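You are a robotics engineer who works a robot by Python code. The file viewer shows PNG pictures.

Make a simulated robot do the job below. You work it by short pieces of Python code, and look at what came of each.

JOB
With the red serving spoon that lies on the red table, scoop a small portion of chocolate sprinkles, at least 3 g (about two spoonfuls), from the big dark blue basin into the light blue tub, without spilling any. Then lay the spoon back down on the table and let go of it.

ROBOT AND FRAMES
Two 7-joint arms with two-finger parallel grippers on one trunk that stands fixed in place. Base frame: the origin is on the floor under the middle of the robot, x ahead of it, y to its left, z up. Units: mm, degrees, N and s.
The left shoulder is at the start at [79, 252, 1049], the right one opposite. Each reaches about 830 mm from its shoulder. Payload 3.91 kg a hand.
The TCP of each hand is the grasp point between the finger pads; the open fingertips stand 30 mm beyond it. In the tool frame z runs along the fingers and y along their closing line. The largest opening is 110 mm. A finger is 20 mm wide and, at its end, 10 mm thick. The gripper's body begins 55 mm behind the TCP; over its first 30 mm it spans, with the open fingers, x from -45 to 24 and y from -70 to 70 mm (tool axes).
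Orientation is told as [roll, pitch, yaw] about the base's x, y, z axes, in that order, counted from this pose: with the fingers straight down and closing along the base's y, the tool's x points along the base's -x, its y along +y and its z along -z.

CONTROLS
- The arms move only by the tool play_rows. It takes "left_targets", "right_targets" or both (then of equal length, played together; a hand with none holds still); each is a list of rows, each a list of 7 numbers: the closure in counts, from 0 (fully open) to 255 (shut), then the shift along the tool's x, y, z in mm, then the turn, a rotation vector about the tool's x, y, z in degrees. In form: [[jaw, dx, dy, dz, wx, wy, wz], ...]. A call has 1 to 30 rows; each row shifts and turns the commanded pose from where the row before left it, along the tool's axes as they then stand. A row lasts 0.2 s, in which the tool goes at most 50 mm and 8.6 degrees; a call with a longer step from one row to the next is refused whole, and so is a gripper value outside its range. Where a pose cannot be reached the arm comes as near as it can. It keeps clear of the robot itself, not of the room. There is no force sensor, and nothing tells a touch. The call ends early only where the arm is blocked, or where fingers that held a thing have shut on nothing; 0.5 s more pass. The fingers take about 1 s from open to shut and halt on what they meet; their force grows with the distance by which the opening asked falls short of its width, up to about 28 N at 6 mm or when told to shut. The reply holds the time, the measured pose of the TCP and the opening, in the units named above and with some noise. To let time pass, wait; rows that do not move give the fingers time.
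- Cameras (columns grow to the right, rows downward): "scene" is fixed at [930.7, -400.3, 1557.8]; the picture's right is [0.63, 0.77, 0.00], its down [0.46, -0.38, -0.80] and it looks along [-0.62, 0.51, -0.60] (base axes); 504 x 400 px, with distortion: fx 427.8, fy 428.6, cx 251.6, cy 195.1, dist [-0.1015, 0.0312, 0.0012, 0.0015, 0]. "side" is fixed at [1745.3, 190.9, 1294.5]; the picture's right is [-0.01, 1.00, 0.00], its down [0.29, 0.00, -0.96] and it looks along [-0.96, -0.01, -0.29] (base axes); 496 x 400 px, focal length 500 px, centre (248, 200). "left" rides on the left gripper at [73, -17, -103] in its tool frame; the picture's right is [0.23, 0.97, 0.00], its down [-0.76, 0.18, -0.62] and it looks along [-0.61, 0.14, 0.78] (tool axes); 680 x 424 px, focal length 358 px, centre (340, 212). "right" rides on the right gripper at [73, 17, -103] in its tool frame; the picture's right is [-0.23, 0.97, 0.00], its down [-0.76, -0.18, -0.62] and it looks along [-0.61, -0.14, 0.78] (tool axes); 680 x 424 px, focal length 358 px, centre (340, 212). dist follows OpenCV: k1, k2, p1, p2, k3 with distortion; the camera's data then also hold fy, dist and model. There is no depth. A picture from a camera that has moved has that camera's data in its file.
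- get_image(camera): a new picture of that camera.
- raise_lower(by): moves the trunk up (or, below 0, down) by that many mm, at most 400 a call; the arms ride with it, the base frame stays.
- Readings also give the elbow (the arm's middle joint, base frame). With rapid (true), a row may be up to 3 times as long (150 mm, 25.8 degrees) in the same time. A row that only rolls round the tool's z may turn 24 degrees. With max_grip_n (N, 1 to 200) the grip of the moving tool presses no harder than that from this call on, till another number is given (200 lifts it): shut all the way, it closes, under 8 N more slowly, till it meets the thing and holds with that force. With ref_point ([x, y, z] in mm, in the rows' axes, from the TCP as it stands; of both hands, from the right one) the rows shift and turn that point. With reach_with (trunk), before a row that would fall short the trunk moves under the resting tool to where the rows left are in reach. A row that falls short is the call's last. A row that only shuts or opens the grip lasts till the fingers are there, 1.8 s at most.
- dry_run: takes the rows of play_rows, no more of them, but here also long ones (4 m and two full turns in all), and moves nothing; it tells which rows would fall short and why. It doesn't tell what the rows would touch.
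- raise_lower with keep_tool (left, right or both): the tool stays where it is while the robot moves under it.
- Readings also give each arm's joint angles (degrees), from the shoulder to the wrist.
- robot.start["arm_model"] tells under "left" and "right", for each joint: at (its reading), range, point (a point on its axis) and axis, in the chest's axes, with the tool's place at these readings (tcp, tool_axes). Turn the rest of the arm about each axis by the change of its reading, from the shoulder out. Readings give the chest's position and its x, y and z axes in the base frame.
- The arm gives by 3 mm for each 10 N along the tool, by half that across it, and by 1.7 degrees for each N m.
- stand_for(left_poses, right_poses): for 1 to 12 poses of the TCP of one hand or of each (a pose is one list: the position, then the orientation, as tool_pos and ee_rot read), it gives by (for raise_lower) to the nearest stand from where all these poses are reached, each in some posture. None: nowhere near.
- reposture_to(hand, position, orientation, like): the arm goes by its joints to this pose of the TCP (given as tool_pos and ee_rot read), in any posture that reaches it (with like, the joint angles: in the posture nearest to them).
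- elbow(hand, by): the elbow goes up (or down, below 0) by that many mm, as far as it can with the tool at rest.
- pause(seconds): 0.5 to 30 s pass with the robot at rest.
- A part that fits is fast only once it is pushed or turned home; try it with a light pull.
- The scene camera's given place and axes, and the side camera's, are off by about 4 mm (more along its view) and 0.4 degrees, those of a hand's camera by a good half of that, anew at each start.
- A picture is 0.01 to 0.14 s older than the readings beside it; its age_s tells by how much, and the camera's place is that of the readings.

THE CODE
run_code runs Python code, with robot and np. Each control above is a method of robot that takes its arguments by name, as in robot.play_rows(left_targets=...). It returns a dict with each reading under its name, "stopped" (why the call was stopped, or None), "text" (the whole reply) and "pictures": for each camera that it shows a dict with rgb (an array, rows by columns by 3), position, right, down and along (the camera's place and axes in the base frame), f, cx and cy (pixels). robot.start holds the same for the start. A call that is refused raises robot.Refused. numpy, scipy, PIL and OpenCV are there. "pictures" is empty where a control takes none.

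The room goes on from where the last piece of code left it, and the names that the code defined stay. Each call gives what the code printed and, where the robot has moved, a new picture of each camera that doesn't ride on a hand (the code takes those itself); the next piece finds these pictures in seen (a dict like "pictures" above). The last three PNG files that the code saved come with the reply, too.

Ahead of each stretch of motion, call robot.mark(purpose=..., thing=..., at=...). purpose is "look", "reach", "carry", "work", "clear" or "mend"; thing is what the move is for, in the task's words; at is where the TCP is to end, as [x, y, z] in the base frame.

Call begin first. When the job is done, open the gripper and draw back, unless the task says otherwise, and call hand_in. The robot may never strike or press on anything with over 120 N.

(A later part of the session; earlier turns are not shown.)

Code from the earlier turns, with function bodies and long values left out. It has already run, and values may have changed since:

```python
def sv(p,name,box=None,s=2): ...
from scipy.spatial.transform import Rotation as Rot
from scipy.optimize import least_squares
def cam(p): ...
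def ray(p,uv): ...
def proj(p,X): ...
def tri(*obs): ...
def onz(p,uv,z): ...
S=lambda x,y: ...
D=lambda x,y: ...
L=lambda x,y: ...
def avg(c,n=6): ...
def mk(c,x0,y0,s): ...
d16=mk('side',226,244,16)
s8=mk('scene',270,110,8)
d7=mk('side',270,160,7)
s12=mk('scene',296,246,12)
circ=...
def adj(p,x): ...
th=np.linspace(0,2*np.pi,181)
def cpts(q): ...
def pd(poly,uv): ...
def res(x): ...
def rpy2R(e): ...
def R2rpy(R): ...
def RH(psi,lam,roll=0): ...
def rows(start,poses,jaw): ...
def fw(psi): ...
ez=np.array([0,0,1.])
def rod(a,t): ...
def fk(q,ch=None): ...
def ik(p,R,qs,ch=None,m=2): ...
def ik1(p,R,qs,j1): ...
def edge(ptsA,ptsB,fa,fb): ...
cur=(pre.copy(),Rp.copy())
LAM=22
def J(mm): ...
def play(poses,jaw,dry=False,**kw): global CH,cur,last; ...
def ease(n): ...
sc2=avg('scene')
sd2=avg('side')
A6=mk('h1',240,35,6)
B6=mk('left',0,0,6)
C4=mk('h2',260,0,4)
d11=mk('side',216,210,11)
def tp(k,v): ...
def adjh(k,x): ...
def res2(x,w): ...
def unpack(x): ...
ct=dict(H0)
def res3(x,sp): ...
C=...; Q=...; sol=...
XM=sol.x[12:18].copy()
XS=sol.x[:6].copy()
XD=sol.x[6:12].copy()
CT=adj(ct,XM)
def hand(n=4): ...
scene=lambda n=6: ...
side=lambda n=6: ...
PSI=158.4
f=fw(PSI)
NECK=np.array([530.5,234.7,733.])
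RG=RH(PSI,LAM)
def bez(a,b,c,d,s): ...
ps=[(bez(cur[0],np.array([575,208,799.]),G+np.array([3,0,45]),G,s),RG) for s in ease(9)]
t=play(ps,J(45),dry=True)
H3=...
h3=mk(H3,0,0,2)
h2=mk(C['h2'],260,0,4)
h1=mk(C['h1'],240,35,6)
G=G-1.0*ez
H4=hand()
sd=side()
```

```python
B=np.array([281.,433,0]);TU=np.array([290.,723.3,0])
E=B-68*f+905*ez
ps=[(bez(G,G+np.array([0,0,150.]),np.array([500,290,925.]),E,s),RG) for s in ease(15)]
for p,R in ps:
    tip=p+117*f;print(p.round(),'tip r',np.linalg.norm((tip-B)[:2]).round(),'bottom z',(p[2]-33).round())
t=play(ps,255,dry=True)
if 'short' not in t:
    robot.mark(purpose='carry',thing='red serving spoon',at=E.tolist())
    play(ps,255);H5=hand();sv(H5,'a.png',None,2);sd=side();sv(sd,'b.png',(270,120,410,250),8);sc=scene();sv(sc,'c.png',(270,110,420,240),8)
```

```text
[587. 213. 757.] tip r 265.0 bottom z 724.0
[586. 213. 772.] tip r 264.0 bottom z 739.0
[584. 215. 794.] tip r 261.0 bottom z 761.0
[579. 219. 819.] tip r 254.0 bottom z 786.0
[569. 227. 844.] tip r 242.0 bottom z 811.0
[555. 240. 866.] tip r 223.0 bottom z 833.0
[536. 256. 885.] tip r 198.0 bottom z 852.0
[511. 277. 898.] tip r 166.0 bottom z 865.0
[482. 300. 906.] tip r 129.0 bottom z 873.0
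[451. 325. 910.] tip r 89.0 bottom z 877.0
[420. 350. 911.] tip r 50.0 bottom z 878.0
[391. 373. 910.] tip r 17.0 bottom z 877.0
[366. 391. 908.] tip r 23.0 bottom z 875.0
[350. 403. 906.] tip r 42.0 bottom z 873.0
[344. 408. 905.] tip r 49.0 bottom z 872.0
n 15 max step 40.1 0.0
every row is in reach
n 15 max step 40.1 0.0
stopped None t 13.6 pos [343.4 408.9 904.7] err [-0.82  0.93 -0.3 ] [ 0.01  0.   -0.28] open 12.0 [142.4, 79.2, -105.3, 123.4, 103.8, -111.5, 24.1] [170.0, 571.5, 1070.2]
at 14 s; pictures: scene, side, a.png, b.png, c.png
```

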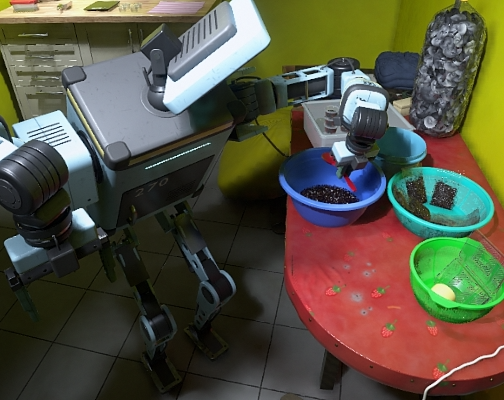

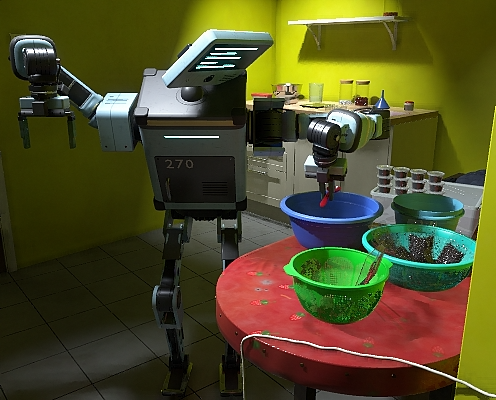

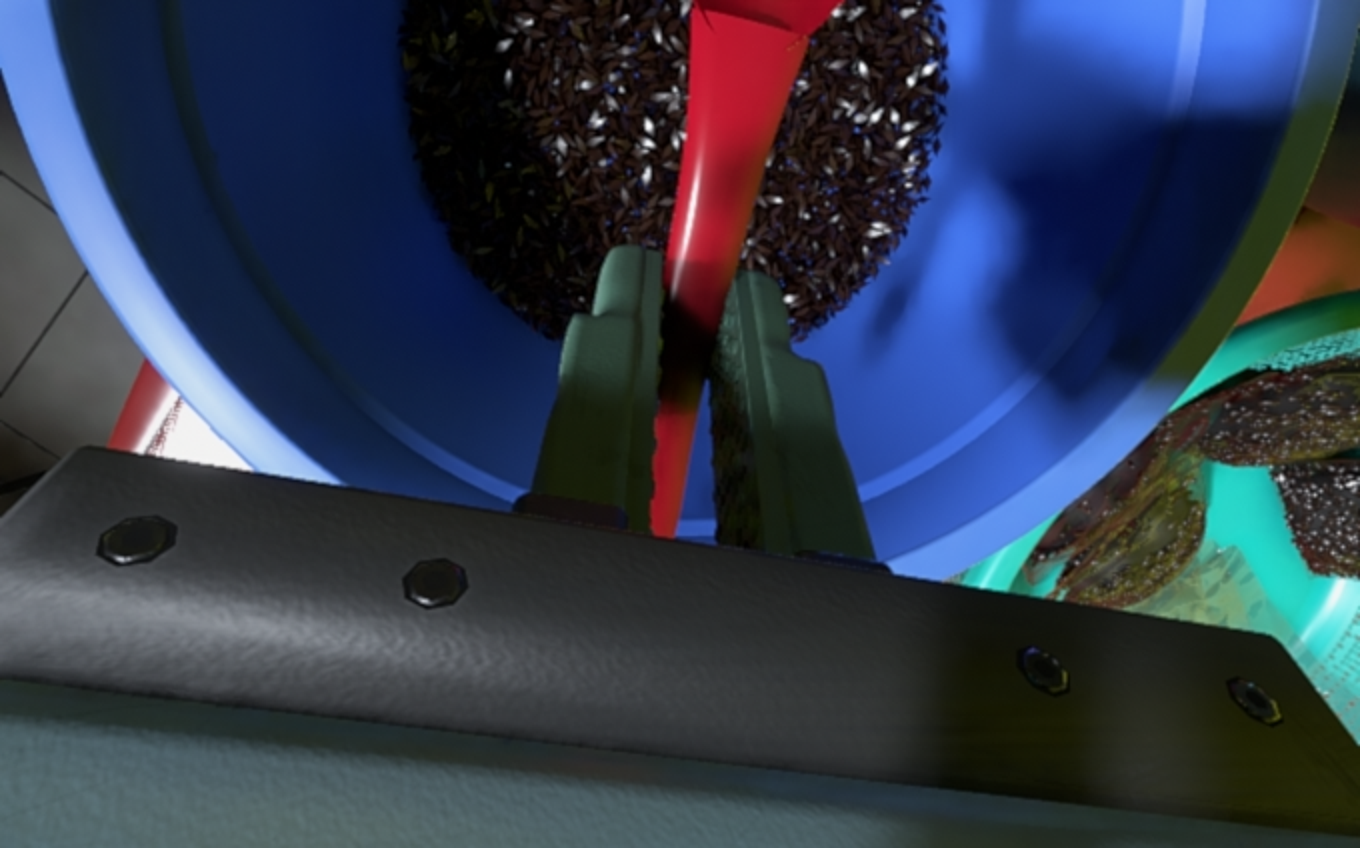

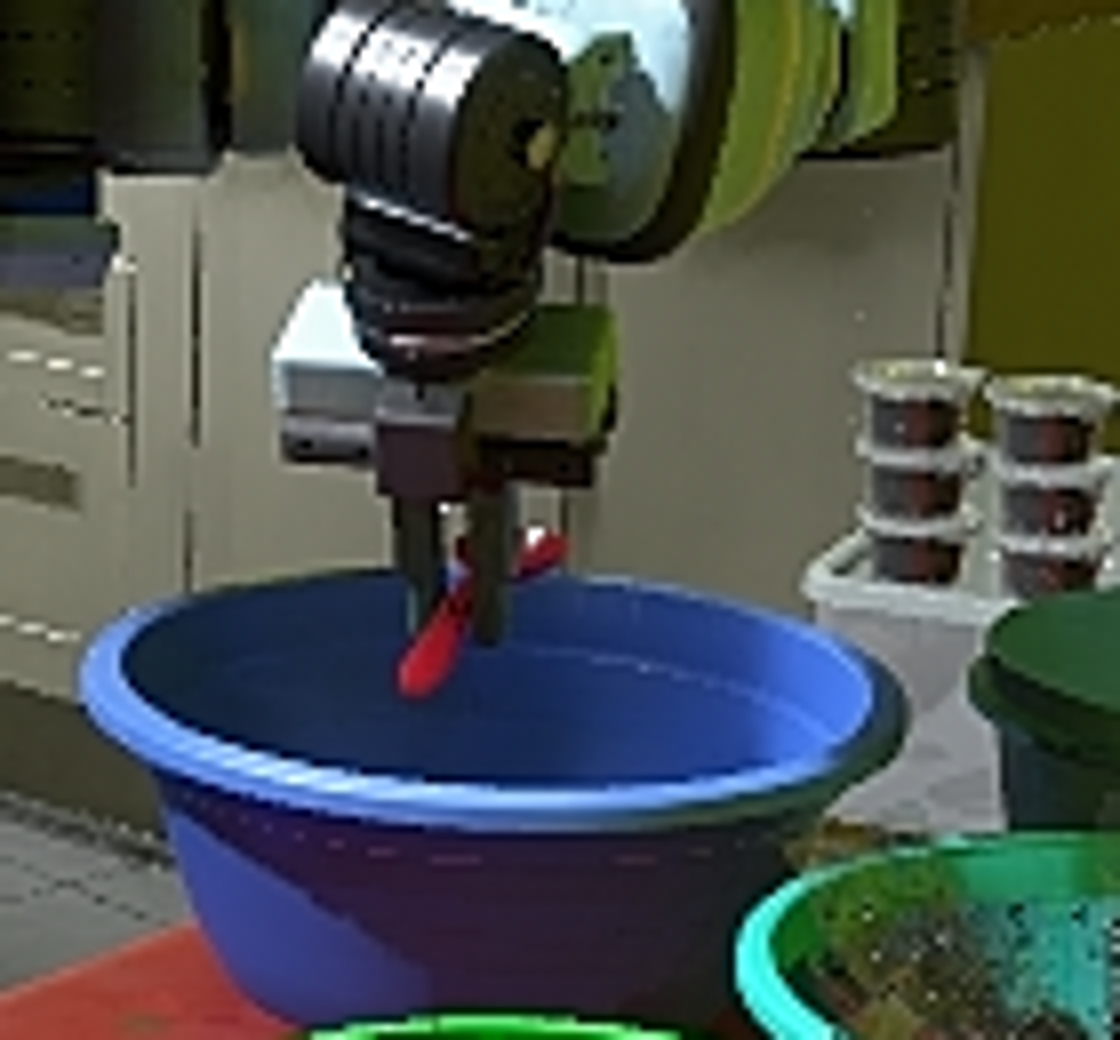

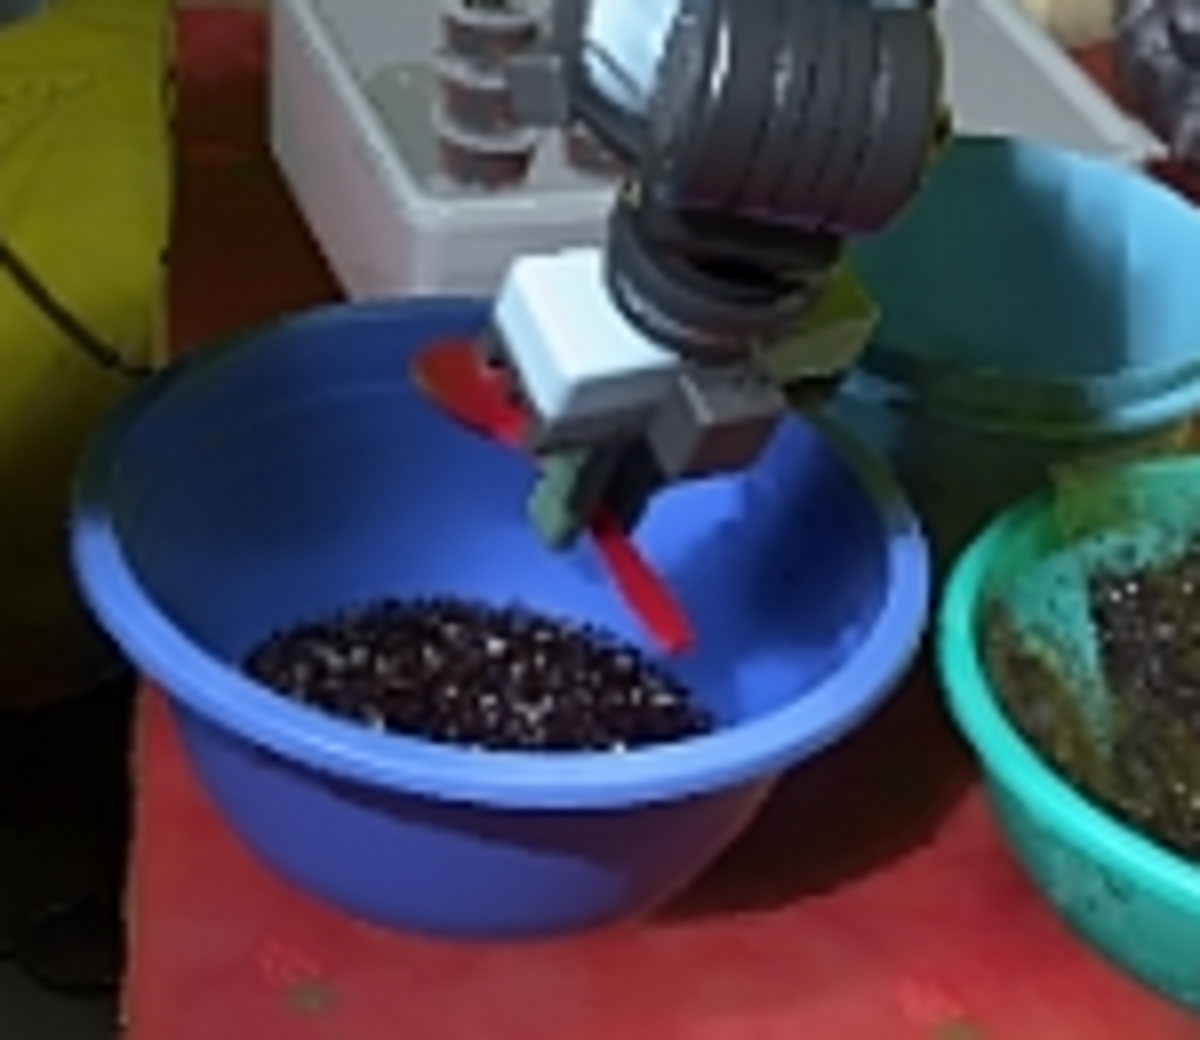

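```python
def gam(p,g=.55):
    q=dict(p);q['rgb']=255*(np.clip(p['rgb'],0,255)/255)**g;return q
sv(gam(H5),'a.png',(190,0,490,190),5)
C['h5']=H5;E2=mk('h5',0,0,2)
def fitc(obs,q):
    s=least_squares(lambda q:[pd(proj(C[c],cpts(q)),uv) for c,uv in obs],q,loss='soft_l1');return s.x,np.std(s.fun)
print('pile',fitc(circ['pile']+[E2(*q) for q in [(402,20),(405,90),(420,170),(452,245),(500,300),(550,335),(800,335),(860,285),(915,215),(940,130),(946,50)]],Q['pile']))
print('rim',fitc(circ['b_in']+[E2(*q) for q in [(48,0),(85,120),(150,255),(240,385),(335,482),(890,565),(1050,470),(1150,375),(1250,230),(1300,100),(1318,0)]],Q['b_in']))
# outer silhouette: r(z) along each grazing ray
sil=[s8(*q) for q in [(180,700),(205,760),(250,830),(300,875),(380,920),(490,940),(580,935),(650,910),(720,850),(765,790)]]+[d7(*q) for q in [(143,420),(155,480),(180,540),(215,590),(255,618)]]
zs=np.array([719,721,724,728,732,737,745,755,770,790,810])
Rr=np.array([[np.linalg.norm((onz(C[c],uv,z)-B)[:2]) for z in zs] for c,uv in sil]);print(zs);print(Rr.round());print(Rr.min(0))
# bowl outline fit
Nold=np.array([474.1,203.5,733]);sh=NECK-Nold
out=[(A6(*q),0) for q in [(170,420),(145,350),(136,260),(150,185),(190,125),(240,92),(290,85),(340,100),(390,140),(425,200),(437,260),(420,340),(380,415)]]+[(B6(*q),0) for q in [(215,0),(192,45),(186,100),(195,180),(225,260),(372,0),(430,45)]]+[(C4(*q),1) for q in [(622,400),(606,300),(612,200),(645,100),(690,35),(738,2),(892,2),(945,55),(978,150),(955,260),(900,360),(840,440)]]+[(d16(*q),0) for q in [(427,235),(460,185),(540,163),(660,185),(682,215)]]+[(d11(*q),1) for q in [(527,630),(550,592),(610,576),(700,592),(714,615)]]+[(s12(*q),0) for q in [(150,230),(175,190),(230,172),(310,185),(355,240)]]
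def rim(x):
    a=x[0];u=a*np.cos(th);v=x[1]*np.sin(th)*(1+x[2]*np.cos(th));lat=np.cross(ez,f)
    return Nold+np.outer(u+x[3],f)+np.outer(v+x[4],lat)+np.outer(x[5]+x[6]*u,ez)
s=least_squares(lambda x:[pd(proj(C[c],rim(x)+k*sh),uv) for (c,uv),k in out],[30,23,0,27,0,0,0]);print(s.x.round(3).tolist(),s.fun.round(1))
```

```text
pile (array([280.85, 432.7 , 734.14, 100.62]), np.float64(0.8567256329489498))
rim (array([281.72, 433.76, 844.37, 141.69]), np.float64(1.138761869601372))
[719 721 724 728 732 737 745 755 770 790 810]
[[117. 117. 115. 114. 113. 112. 111. 112. 115. 124. 137.]
 [100. 100. 100. 101. 101. 103. 105. 110. 119. 134. 152.]
 [ 91.  92.  94.  96.  99. 103. 109. 118. 131. 151. 172.]
 [ 89.  91.  94.  98. 101. 106. 114. 125. 140. 162. 184.]
 [ 92.  95.  98. 103. 107. 113. 122. 133. 150. 173. 196.]
 [ 94.  96.  99. 104. 108. 114. 123. 135. 152. 175. 197.]
 [ 96.  98. 101. 105. 109. 114. 122. 133. 149. 171. 193.]
 [ 97.  99. 101. 104. 107. 111. 118. 127. 142. 162. 183.]
 [102. 102. 103. 104. 105. 107. 110. 116. 126. 142. 161.]
 [117. 117. 116. 115. 114. 113. 113. 114. 118. 128. 142.]
 [235. 230. 223. 213. 204. 192. 175. 156. 134. 124. 140.]
 [161. 158. 152. 146. 139. 132. 124. 118. 121. 146. 184.]
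 [110. 108. 107. 106. 106. 107. 112. 124. 148. 189. 234.]
 [ 94.  96.  99. 104. 110. 118. 132. 151. 183. 229. 276.]
 [ 95.  98. 103. 111. 119. 129. 146. 168. 202. 249. 297.]]
[ 89.42  91.21  93.72  96.32  99.09 102.57 105.31 109.94 114.87 123.85
 137.49]
[30.113, 21.466, 0.216, 26.49, 0.306, 0.973, 0.019] [ 0.2  0.1 -0.4 -0.9 -1.5 -0.9 -0.3 -0.4 -0.5 -0.1  0.8  0.8  0.9  1.
  0.4  0.3  0.8  0.6  1.5  0.9  0.1  0.2  0.  -0.3 -0.  -0.4  0.3 -0.1
  1.  -0.4 -1.5 -0.8 -0.2 -0.   0.  -0.1 -0.1  0.1  0.  -0.1  0.1  0.1
  0.2  0.1 -0.1  0.3  0. ]
at 14 s; pictures: a.png
```

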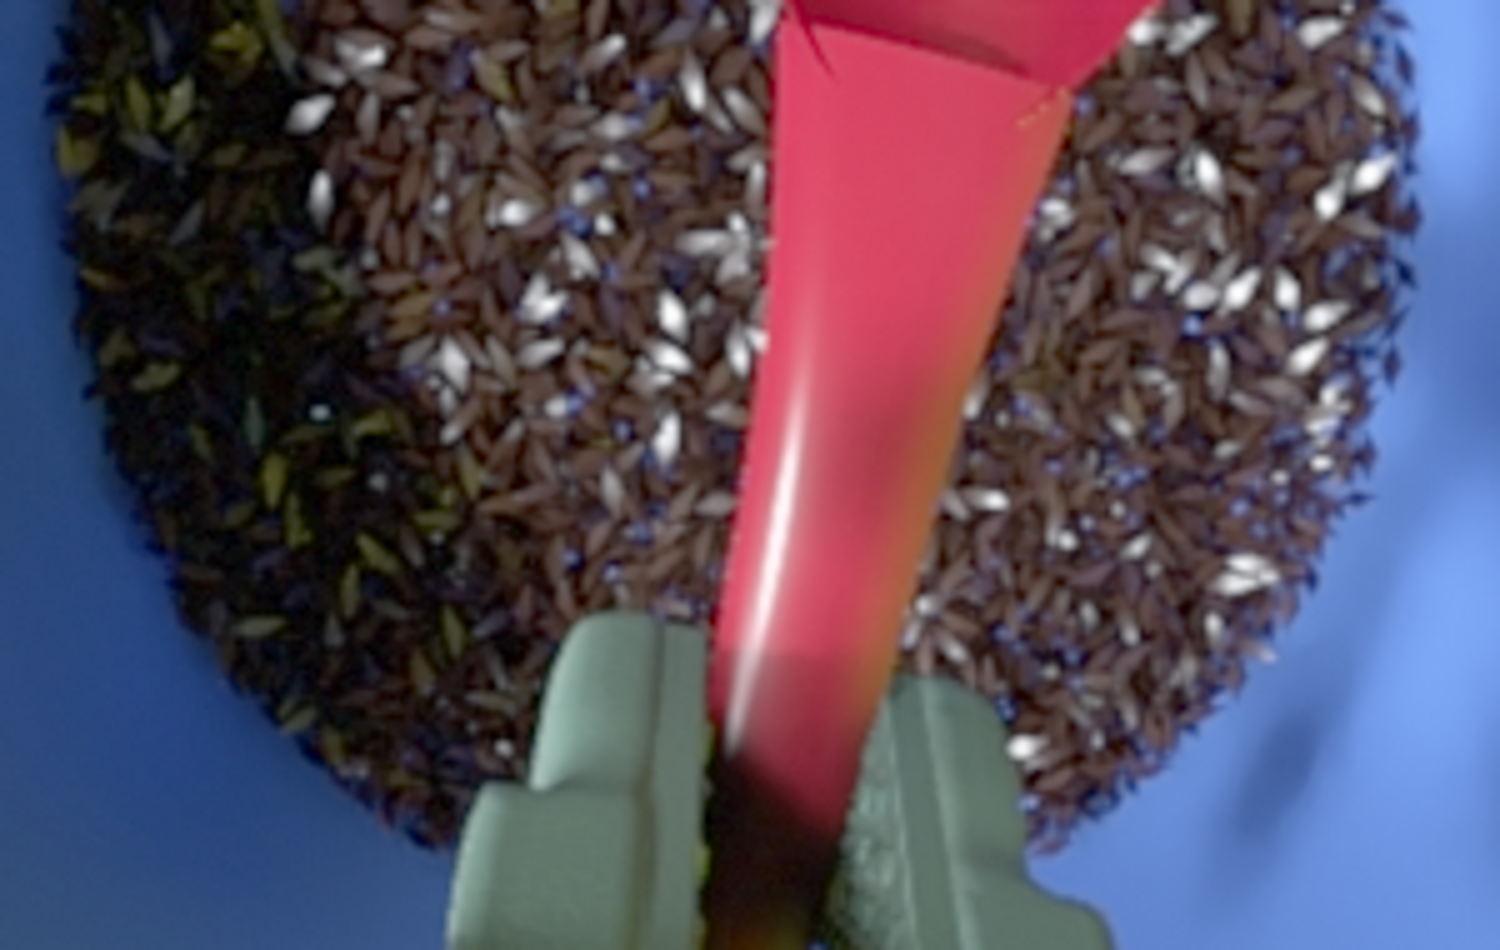

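```python
lat=np.cross(ez,f)
def totool(u,v,w): return RG.T@(u*f+v*lat+w*ez)
TIP=totool(116.9,0,-17);BC=totool(86.8,0,-17.5)
bowl=np.array([totool(86.8+30.1*np.cos(a)*np.cos(b),22*np.sin(a)*np.cos(b),-17.5-15*np.sin(b)) for a in np.linspace(0,2*np.pi,25) for b in np.linspace(0,np.pi/2,16)])
hnd=np.array([totool(u,v,w) for u,w in [(40,-19),(10,-21),(-20,-26),(-45,-30),(-62,-32)] for v in(-8,8)])
def box(x,y,z,n=5): return np.array([[a,b,c] for a in np.linspace(*x,n) for b in np.linspace(*y,n) for c in np.linspace(*z,n)])
fin=box((-10,10),(-17,17),(-55,30));body=np.r_[box((-30,30),(-65,65),(-110,-55)),box((-65,-25),(-22,22),(-105,-55)),box((-45,45),(-45,45),(-230,-110)),box((45,100),(-45,10),(-135,-85))]
PZ=[722,728,735,745,755,770,790,812,816,846];PR=[87,94,99,103,108,114,123,132,137,142]
def prof(zs,rs,extra): 
    P_=np.array([[0,zs[0]]]+list(zip(rs,zs))+extra,float);return P_
PB=prof(PZ,PR,[[158,844]]);PTb=prof([724,853],[80,99],[[106,850]])
def clear(pts,c,P_):
    r=np.linalg.norm((pts-c)[:,:2],axis=1);X=np.c_[r,pts[:,2]]
    a=P_[:-1];d=P_[1:]-a;t=np.clip(((X[:,None]-a)*d).sum(2)/(d*d).sum(1),0,1);e=X[:,None]-a-t[...,None]*d;n=np.linalg.norm(e,axis=2).min(1)
    ins=(X[:,1]>P_[-2,1])|((X[:,1]>P_[0,1])&(r<np.interp(X[:,1],P_[1:-1,1],P_[1:-1,0])))|(r>P_[-1,0])
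    return (n*np.where(ins,1,-1)).min()
def tippose(c,u,z,thd,psi=None,v=0):
    psi=PSI if psi is None else psi;ff=fw(psi)
    R=RH(psi,LAM-thd);return (c+u*ff+v*np.cross(ez,ff)+z*ez-R@TIP,R)
def ztip(thd,zf=724):
    R=RH(PSI,LAM-thd);return zf+(R@TIP)[2]-(bowl@R.T)[:,2].min()
def check(ps):
    for p,R in ps:
        print(p.round(),'tip',(p+R@TIP).round(),'pitch',round(-np.degrees(np.arcsin((R@RG.T@f)[2]))),[round(min(clear(p+k@R.T,B,PB),clear(p+k@R.T,TU,PTb)),1) for k in (bowl,hnd,fin,body)])
def lerp(a,b,s): return (a[0]+(b[0]-a[0])*s,a[1]@Rot.from_rotvec(s*Rot.from_matrix(a[1].T@b[1]).as_rotvec()).as_matrix())
def scoop(psi=None,zf=724):
    k=[(-27,734,56),(-22,None,55),(-12,None,53),(0,None,50),(12,None,47),(24,None,44),(36,None,41),(48,None,38),(59,None,35),(69,None,32),(77,None,29),(84,None,26),(89,None,22),(93,735,18),(96,740,14),(98,747,10),(99,755,6),(99,764,3),(97,775,1),(93,787,0),(90,795,0),(89,798,0)]
    return [tippose(B,u,ztip(t,zf) if z is None else z,t,psi) for u,z,t in k]
ent=tippose(B,-27,746,55)
ps1=[lerp(cur,ent,s) for s in [.05,.16,.3,.45,.6,.75,.89,1]]+scoop()
check(ps1);play(ps1,255,dry=True)
```

```text
[345. 408. 902.] tip [237. 450. 880.] pitch 3 [np.float64(100.1), np.float64(29.0), np.float64(75.9), np.float64(87.0)]
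[346. 407. 896.] tip [241. 449. 862.] pitch 9 [np.float64(100.3), np.float64(28.9), np.float64(69.8), np.float64(89.2)]
[348. 407. 889.] tip [248. 446. 839.] pitch 16 [np.float64(99.5), np.float64(29.9), np.float64(62.7), np.float64(91.5)]
[349. 406. 881.] tip [257. 442. 817.] pitch 25 [np.float64(88.1), np.float64(30.4), np.float64(55.6), np.float64(93.1)]
[351. 405. 873.] tip [268. 438. 795.] pitch 33 [np.float64(68.3), np.float64(29.0), np.float64(48.8), np.float64(90.9)]
[353. 405. 865.] tip [281. 433. 775.] pitch 41 [np.float64(49.7), np.float64(28.2), np.float64(42.5), np.float64(87.2)]
[354. 404. 857.] tip [295. 428. 758.] pitch 49 [np.float64(33.7), np.float64(27.8), np.float64(37.0), np.float64(82.9)]
[355. 404. 852.] tip [306. 423. 746.] pitch 55 [np.float64(22.3), np.float64(27.6), np.float64(32.5), np.float64(76.9)]
[354. 404. 840.] tip [306. 423. 734.] pitch 56 [np.float64(10.3), np.float64(20.1), np.float64(28.7), np.float64(68.7)]
[351. 405. 831.] tip [301. 425. 726.] pitch 55 [np.float64(2.0), np.float64(17.0), np.float64(28.2), np.float64(63.7)]
[345. 408. 830.] tip [292. 429. 726.] pitch 53 [np.float64(2.0), np.float64(17.1), np.float64(33.7), np.float64(61.6)]
[339. 410. 827.] tip [281. 433. 726.] pitch 50 [np.float64(2.0), np.float64(17.1), np.float64(39.2), np.float64(60.5)]
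[332. 413. 824.] tip [270. 437. 727.] pitch 47 [np.float64(2.0), np.float64(20.7), np.float64(44.6), np.float64(58.3)]
[326. 415. 820.] tip [259. 442. 727.] pitch 44 [np.float64(2.0), np.float64(25.3), np.float64(50.1), np.float64(55.7)]
[319. 418. 817.] tip [248. 446. 727.] pitch 41 [np.float64(2.0), np.float64(30.3), np.float64(55.8), np.float64(52.6)]
[312. 421. 813.] tip [236. 451. 728.] pitch 38 [np.float64(2.0), np.float64(32.7), np.float64(59.6), np.float64(49.8)]
[306. 423. 809.] tip [226. 455. 728.] pitch 35 [np.float64(2.0), np.float64(35.4), np.float64(55.8), np.float64(48.0)]
[301. 425. 805.] tip [217. 458. 729.] pitch 32 [np.float64(2.0), np.float64(37.5), np.float64(51.9), np.float64(47.0)]
[297. 427. 801.] tip [209. 461. 729.] pitch 29 [np.float64(2.0), np.float64(38.1), np.float64(48.0), np.float64(47.6)]
[294. 428. 797.] tip [203. 464. 730.] pitch 26 [np.float64(2.0), np.float64(37.9), np.float64(44.0), np.float64(48.7)]
[293. 428. 791.] tip [198. 466. 731.] pitch 22 [np.float64(2.0), np.float64(34.2), np.float64(38.6), np.float64(53.1)]
[293. 428. 787.] tip [195. 467. 735.] pitch 18 [np.float64(4.4), np.float64(31.8), np.float64(34.7), np.float64(54.0)]
[293. 428. 785.] tip [192. 468. 740.] pitch 14 [np.float64(4.5), np.float64(29.6), np.float64(31.7), np.float64(47.5)]
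[294. 428. 784.] tip [190. 469. 747.] pitch 10 [np.float64(5.1), np.float64(27.7), np.float64(30.6), np.float64(41.8)]
[295. 427. 784.] tip [189. 469. 755.] pitch 6 [np.float64(7.4), np.float64(25.9), np.float64(30.5), np.float64(36.3)]
[297. 427. 787.] tip [189. 469. 764.] pitch 3 [np.float64(11.2), np.float64(25.8), np.float64(33.5), np.float64(32.2)]
[299. 426. 794.] tip [191. 469. 775.] pitch 1 [np.float64(17.0), np.float64(26.4), np.float64(40.4), np.float64(28.7)]
[303. 424. 804.] tip [195. 467. 787.] pitch 0 [np.float64(25.2), np.float64(26.5), np.float64(50.4), np.float64(26.9)]
[306. 423. 812.] tip [197. 466. 795.] pitch 0 [np.float64(31.3), np.float64(26.7), np.float64(58.4), np.float64(27.7)]
[307. 423. 815.] tip [198. 466. 798.] pitch 0 [np.float64(33.4), np.float64(27.0), np.float64(61.4), np.float64(27.4)]
n 30 max step 11.2 8.2
every row is in reach
at 14 s; pictures: scene, side
```

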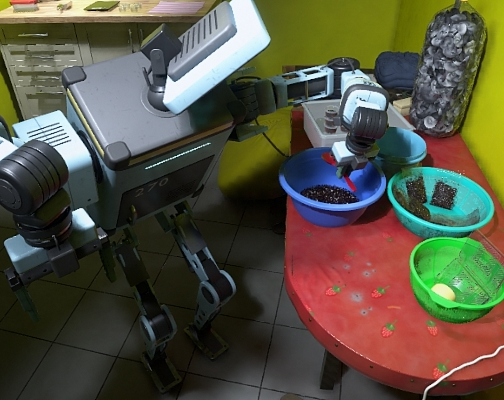

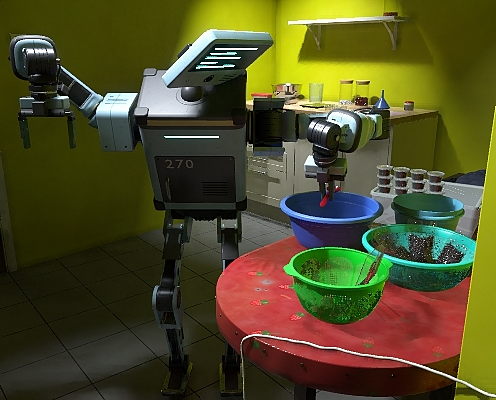

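```python
a=[lerp(cur,ent,s) for s in ease(11)]
lift=[tippose(B,u,z,0) for u,z in [(89,801),(84,817),(78,834),(72,851),(66,866),(62,877),(60,882)]]
b=scoop()[:-2]+lift
robot.mark(purpose='work',thing='chocolate sprinkles in the dark blue basin',at=b[-1][0].tolist())
r=play(a,255)
if not r['stopped'] and np.linalg.norm(np.array(r['left_tool_pos'])-ent[0])<3:
    H6=hand(2);sv(scene(3),'b.png',(270,110,420,240),7)
    play(b,255)
H7=hand();sv(gam(H7,.7),'a.png',None,2);sc=scene();sv(sc,'c.png',(270,110,420,240),8)
```

```text
n 11 max step 7.5 7.5
stopped None t 16.1 pos [356.6 403.8 852. ] err [1.1  0.3  0.49] [ 0.09  0.1  -0.17] open 12.0 [141.5, 113.9, -112.5, 142.2, 76.3, -59.8, 9.2] [-20.7, 563.7, 1002.8]
n 27 max step 18.0 4.0
stopped None t 21.9 pos [334.7 411.8 899.9] err [ 0.8  -0.25  0.9 ] [-0.04  0.    0.09] open 12.0 [142.5, 80.7, -105.9, 124.8, 103.2, -111.4, 23.8] [162.4, 577.2, 1071.2]
at 22 s; pictures: scene, side, b.png, a.png, c.png
```

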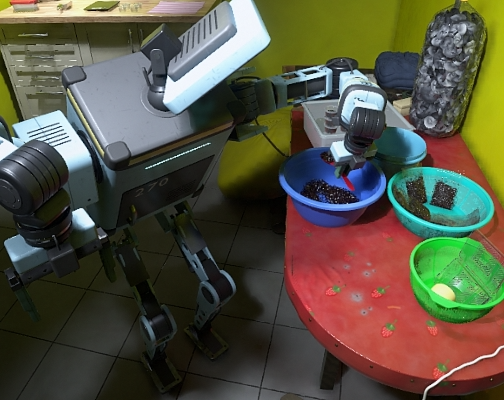

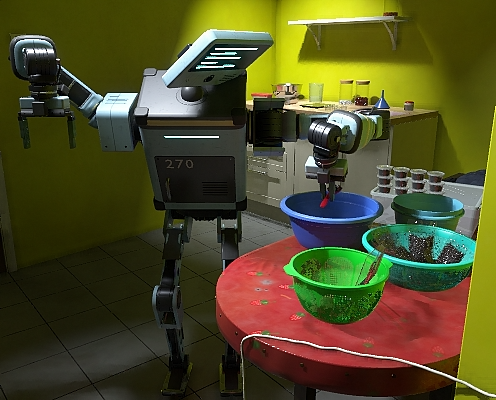

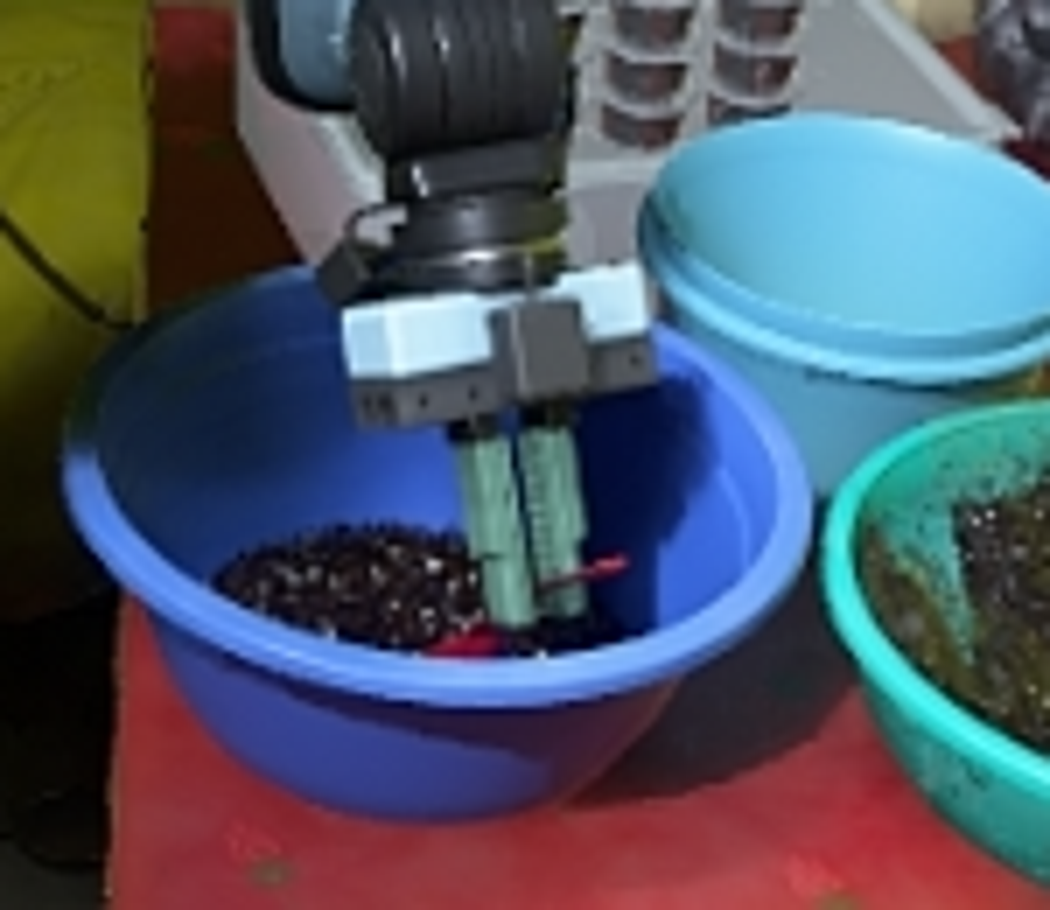

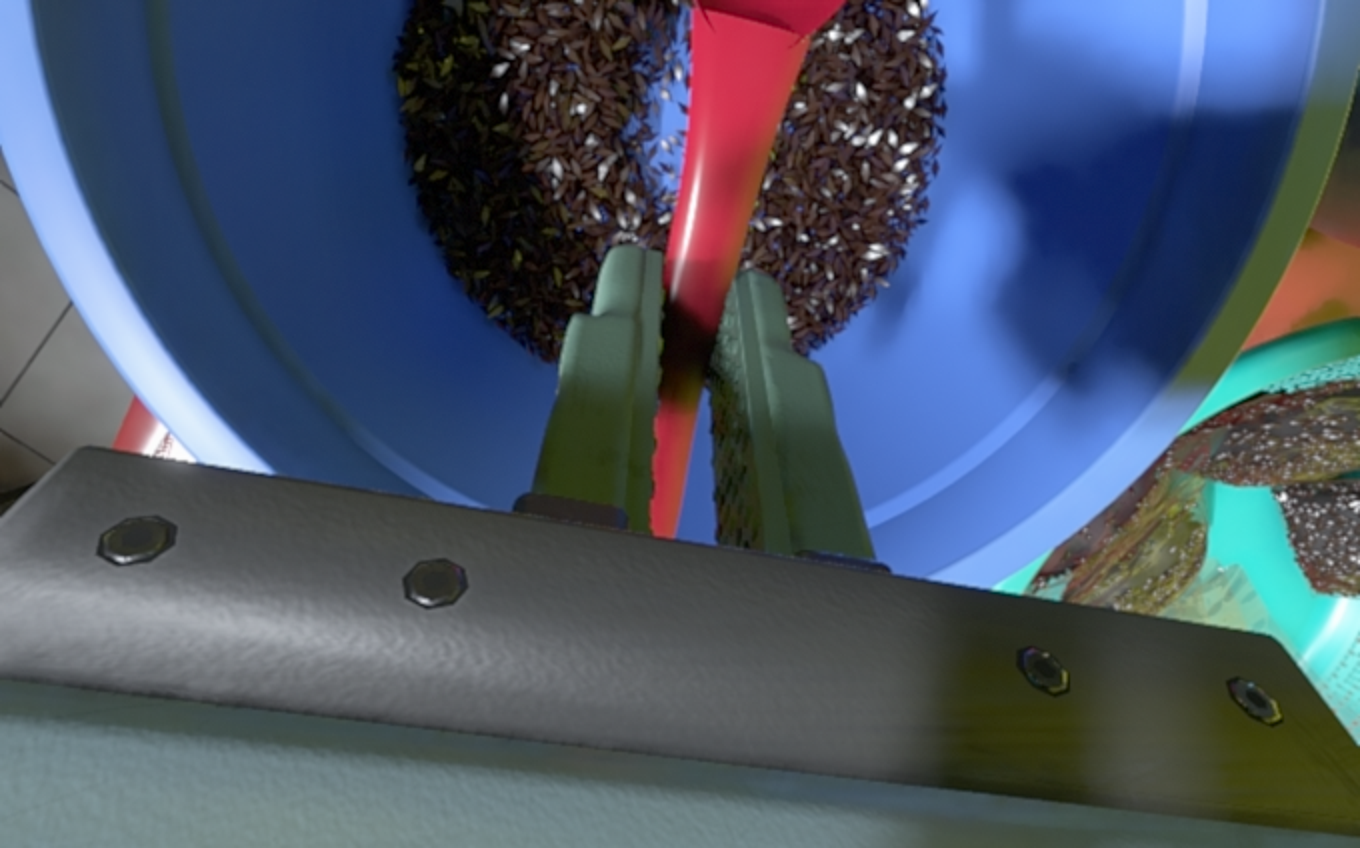

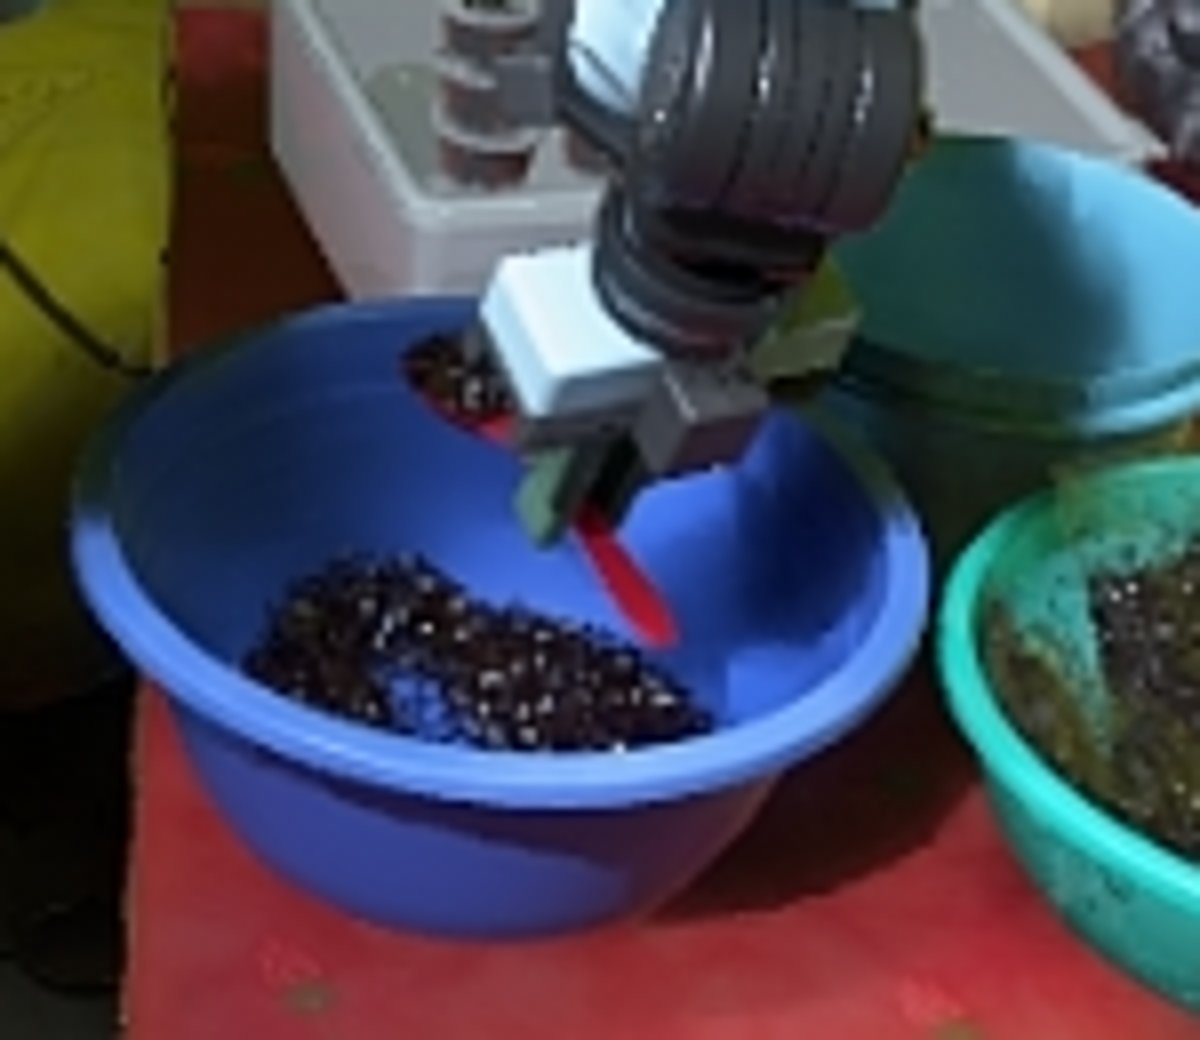

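```python
sv(gam(sc,.7),'a.png',(308,140,358,180),18);sd=side();sv(gam(sd,.7),'b.png',(310,170,360,210),18)
over=tippose(TU,62,884,0)
carry=[lerp(cur,over,s) for s in ease(16)]
check(carry[::3]);
pour=[tippose(TU,u,z,t) for u,z,t in [(62,881,1),(61,873,5),(58,861,11),(53,848,18),(47,835,25),(41,822,32),(34,810,39),(27,799,46),(20,790,53),(13,783,60),(7,778,66),(2,775,71),(-1,774,74),(-2,774,75)]]
check(pour);play(carry+pour,255,dry=True)
```

```text
[334. 415. 899.] tip [225. 458. 882.] pitch 0 [np.float64(87.7), np.float64(31.7), np.float64(87.3), np.float64(79.7)]
[335. 458. 899.] tip [226. 501. 882.] pitch 0 [np.float64(62.2), np.float64(34.4), np.float64(73.8), np.float64(80.1)]
[337. 530. 900.] tip [228. 573. 883.] pitch 0 [np.float64(22.2), np.float64(21.8), np.float64(25.8), np.float64(80.5)]
[339. 611. 900.] tip [230. 654. 883.] pitch 0 [np.float64(16.6), np.float64(28.5), np.float64(18.7), np.float64(85.5)]
[340. 676. 901.] tip [232. 719. 884.] pitch 0 [np.float64(47.2), np.float64(20.9), np.float64(28.8), np.float64(86.4)]
[341. 703. 901.] tip [232. 746. 884.] pitch 0 [np.float64(46.4), np.float64(18.0), np.float64(46.4), np.float64(83.1)]
[341. 703. 900.] tip [232. 746. 881.] pitch 1 [np.float64(44.8), np.float64(17.9), np.float64(45.9), np.float64(83.1)]
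[340. 703. 900.] tip [233. 746. 873.] pitch 5 [np.float64(42.3), np.float64(21.3), np.float64(44.5), np.float64(86.9)]
[340. 704. 900.] tip [236. 745. 861.] pitch 11 [np.float64(41.8), np.float64(26.6), np.float64(42.0), np.float64(92.5)]
[339. 704. 900.] tip [241. 743. 848.] pitch 18 [np.float64(44.9), np.float64(33.3), np.float64(39.5), np.float64(99.1)]
[338. 704. 900.] tip [246. 741. 835.] pitch 25 [np.float64(49.0), np.float64(36.3), np.float64(37.7), np.float64(102.8)]
[336. 705. 898.] tip [252. 738. 822.] pitch 32 [np.float64(53.1), np.float64(38.7), np.float64(37.0), np.float64(100.0)]
[333. 706. 897.] tip [258. 736. 810.] pitch 39 [np.float64(58.3), np.float64(41.6), np.float64(37.0), np.float64(94.0)]
[329. 708. 895.] tip [265. 733. 799.] pitch 46 [np.float64(63.7), np.float64(45.1), np.float64(38.2), np.float64(79.0)]
[324. 710. 894.] tip [271. 731. 790.] pitch 53 [np.float64(64.1), np.float64(50.1), np.float64(41.1), np.float64(62.0)]
[319. 712. 893.] tip [278. 728. 783.] pitch 60 [np.float64(57.7), np.float64(56.4), np.float64(45.3), np.float64(45.2)]
[313. 714. 892.] tip [283. 726. 778.] pitch 66 [np.float64(53.1), np.float64(61.8), np.float64(49.5), np.float64(31.2)]
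[309. 716. 891.] tip [288. 724. 775.] pitch 71 [np.float64(50.4), np.float64(65.3), np.float64(53.6), np.float64(21.1)]
[306. 717. 891.] tip [291. 723. 774.] pitch 74 [np.float64(49.6), np.float64(67.7), np.float64(56.5), np.float64(15.7)]
[305. 717. 891.] tip [292. 723. 774.] pitch 75 [np.float64(49.6), np.float64(68.6), np.float64(57.5), np.float64(14.1)]
n 30 max step 27.2 7.0
left hand would fall short: row 7, 8, 9, 10, 11 (row 7: joint 1, 6 at its end (1 is at the shoulder); short by 27.0 mm and 0.0 degrees; another posture of the arm reaches the last pose; with reach_with the robot looks for a place from which the rows are in reach)
at 22 s; pictures: scene, side, a.png, b.png
```

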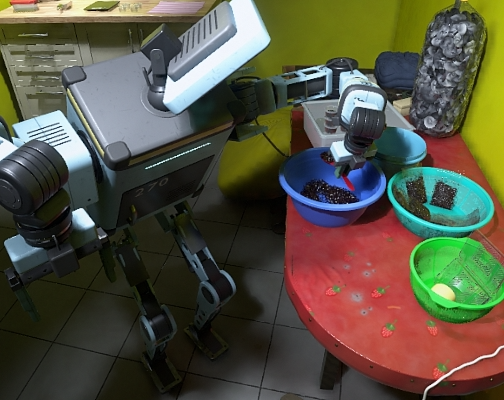

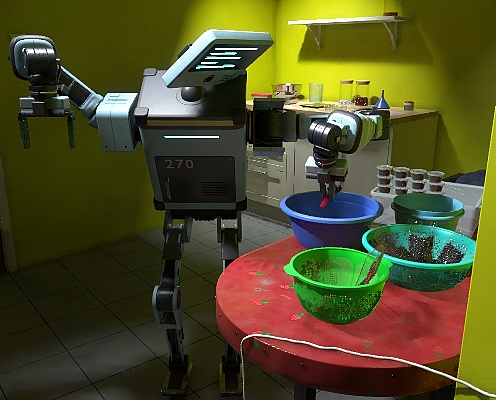

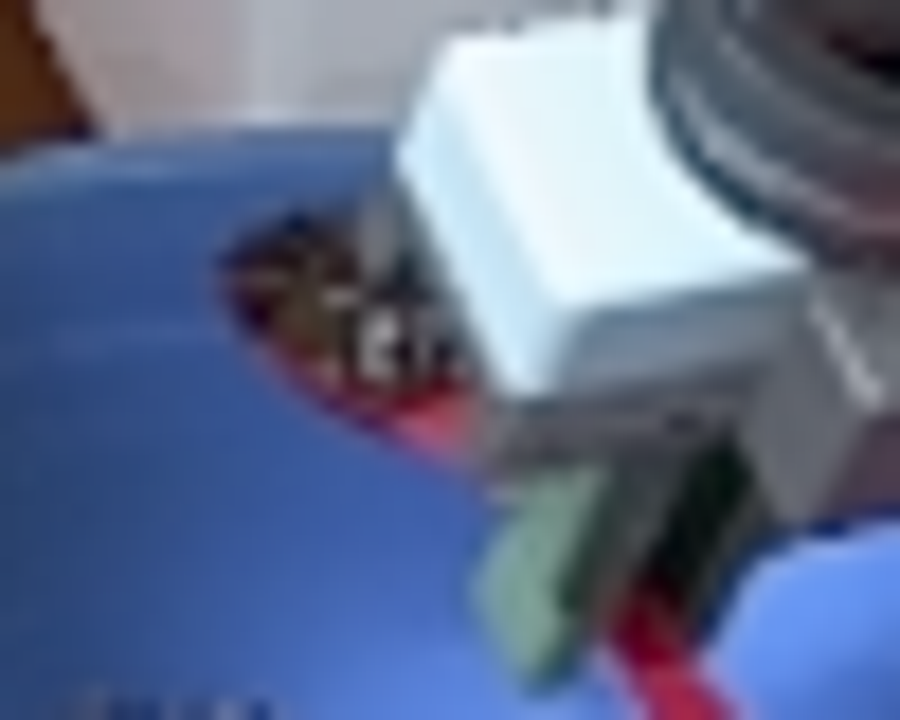

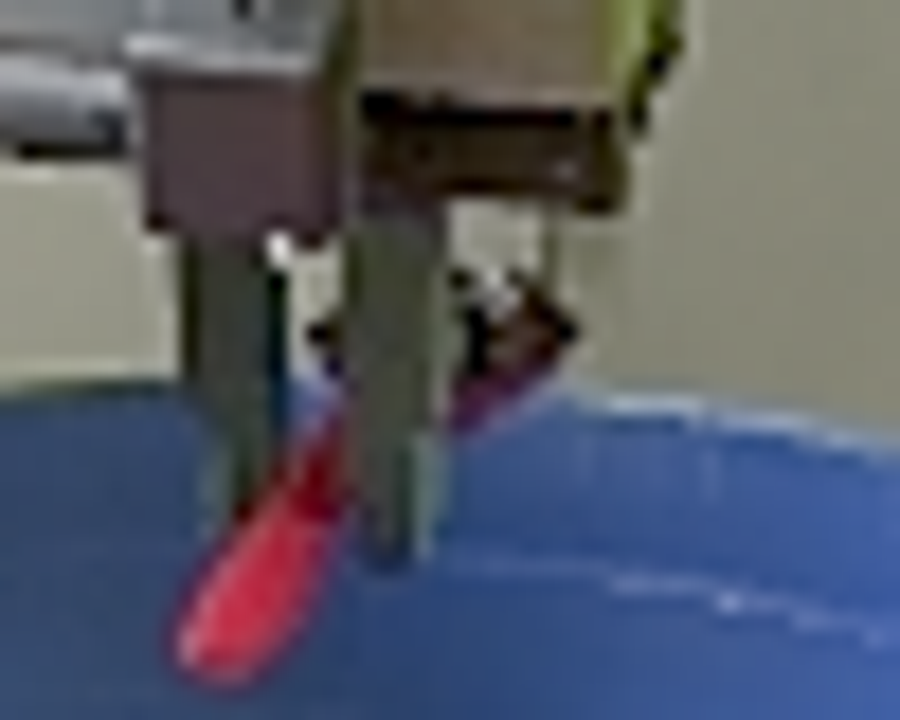

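```python
def bowlpose(c,psi,thd):
    R=RH(psi,LAM-thd);return (np.array(c,float)-R@BC,R)
def carrypath(psi0,psi1,n=18,th1=0,z1=884):
    c0_=cur[0]+cur[1]@BC;c3=TU+25*fw(psi1)+z1*ez
    out=[]
    for s in ease(n):
        c=bez(c0_,np.array([280,510,z1+2.]),np.array([302,640,z1+4.]),c3,s)
        w=np.sin(min(1,s/.75)*np.pi/2)
        out.append(bowlpose(c,psi0+(psi1-psi0)*w,th1*w))
    return out
def pourpath(psi): return [tippose(TU,u,z,t,psi) for u,z,t in [(55,881,1),(55,873,5),(53,861,11),(50,848,18),(46,836,25),(41,824,32),(34,813,39),(27,803,46),(20,795,53),(13,789,60),(7,785,66),(2,783,71),(-1,782,74),(-2,782,75)]]
for psi1 in [170,180,195]:
    cp=carrypath(PSI,psi1,16);print(psi1);play(cp+pourpath(psi1),255,dry=True)
    q=np.array(last['left_joint angles'])
    for p,R in (cp+pourpath(psi1))[2::3]:
        q,e=ik(p,R,q);print(p.round(),(p+R@BC).round(),q.round(),round(e,1),fk(q)[2][3].round())
```

```text
170
n 30 max step 30.7 7.0
every row is in reach
[342. 435. 900.] [260. 464. 883.] [ 152.   82. -117.  121.  102. -111.   20.] 0.0 [ 150.  578. 1073.]
[360. 501. 902.] [275. 523. 885.] [ 158.   84. -122.  109.   98. -113.   10.] 0.0 [ 136.  581. 1069.]
[370. 591. 904.] [285. 607. 886.] [ 168.   84. -133.   92.   92. -113.   -5.] 0.0 [ 131.  581. 1072.]
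[364. 669. 903.] [278. 684. 885.] [ 155.   85. -120.   77.   85. -113.  -20.] 0.0 [ 135.  581. 1066.]
[352. 710. 902.] [267. 725. 884.] [ 152.   84. -118.   69.   82. -112.  -29.] 0.0 [ 136.  581. 1065.]
[349. 713. 900.] [265. 728. 875.] [ 151.   88. -113.   71.   81. -110.  -29.] 0.0 [ 120.  584. 1057.]
[342. 714. 901.] [272. 727. 848.] [137.  99. -93.  80.  88. -97. -29.] 0.0 [  57.  586. 1042.]
[331. 716. 899.] [284. 724. 824.] [143. 111. -97.  86.  96. -82. -35.] 0.0 [  -5.  574. 1014.]
[315. 719. 899.] [296. 722. 812.] [ 150.  121. -100.   88.  106.  -70.  -45.] 0.0 [-51. 552. 977.]
[306. 721. 899.] [300. 722. 811.] [ 150.  125. -101.   88.  114.  -65.  -53.] 0.0 [-69. 541. 967.]
180
n 30 max step 32.2 7.0
every row is in reach
[343. 438. 900.] [260. 464. 883.] [ 152.   82. -117.  120.  102. -111.   21.] 0.0 [ 148.  578. 1073.]
[361. 510. 902.] [275. 522. 885.] [ 158.   85. -122.  106.   99. -113.   14.] 0.0 [ 134.  581. 1068.]
[371. 604. 904.] [285. 606. 886.] [ 164.   84. -130.   87.   94. -113.    0.] 0.0 [ 135.  581. 1072.]
[365. 681. 903.] [278. 681. 885.] [ 153.   83. -120.   70.   88. -113.  -15.] 0.0 [ 145.  579. 1070.]
[353. 720. 902.] [266. 720. 884.] [ 153.   82. -121.   61.   86. -111.  -24.] 0.0 [ 151.  578. 1072.]
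[350. 723. 900.] [265. 723. 875.] [ 151.   85. -116.   64.   84. -109.  -23.] 0.0 [ 132.  582. 1063.]
[343. 723. 901.] [271. 723. 848.] [139.  98. -95.  78.  87. -97. -21.] 0.0 [  61.  586. 1041.]
[332. 723. 899.] [284. 723. 824.] [145. 112. -98.  88.  91. -81. -24.] 0.0 [  -7.  573. 1009.]
[315. 723. 899.] [296. 723. 812.] [ 150.  124. -100.   93.   99.  -65.  -33.] 0.0 [-61. 546. 972.]
[306. 723. 899.] [300. 723. 811.] [ 149.  128. -101.   95.  107.  -57.  -40.] 0.0 [-83. 532. 965.]
195
n 30 max step 34.3 7.0
every row is in reach
[344. 442. 900.] [260. 464. 883.] [ 152.   83. -116.  119.  103. -111.   23.] 0.0 [ 146.  579. 1071.]
[362. 524. 902.] [276. 522. 885.] [ 159.   85. -123.  102.  100. -113.   19.] 0.0 [ 130.  582. 1066.]
[369. 624. 904.] [285. 605. 886.] [ 162.   84. -129.   80.   97. -113.    8.] 0.0 [ 136.  581. 1071.]
[363. 700. 903.] [279. 677. 885.] [ 154.   80. -124.   60.   93. -112.   -7.] 0.0 [ 157.  576. 1077.]
[351. 737. 902.] [267. 714. 884.] [ 153.   77. -128.   49.   94. -109.  -17.] 0.0 [ 171.  572. 1082.]
[348. 739. 900.] [266. 717. 875.] [ 152.   82. -120.   54.   89. -108.  -15.] 0.0 [ 147.  579. 1070.]
[341. 737. 901.] [272. 719. 848.] [142.  98. -98.  75.  85. -97.  -8.] 0.0 [  65.  586. 1040.]
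[331. 734. 899.] [284. 722. 824.] [147. 112. -99.  90.  84. -80.  -8.] 0.0 [  -9.  572. 1005.]
[314. 730. 899.] [296. 725. 812.] [ 150.  126. -100.  100.   85.  -61.  -12.] 0.0 [-71. 540. 967.]
[305. 727. 899.] [300. 726. 811.] [138. 130. -99. 103.  94. -43. -16.] 0.0 [-104.  527.  995.]
at 22 s; pictures: scene, side
```

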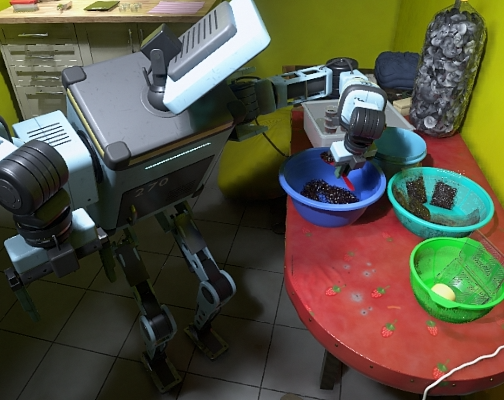

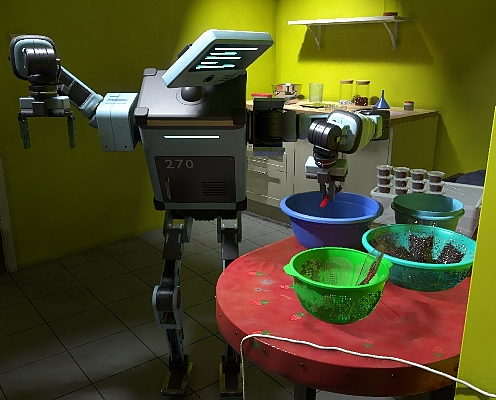

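```python
sv(sc2,'a.png',(290,85,440,185),9);sv(sd2,'b.png',(360,150,490,240),10)
```

```text
at 22 s; pictures: a.png, b.png
```

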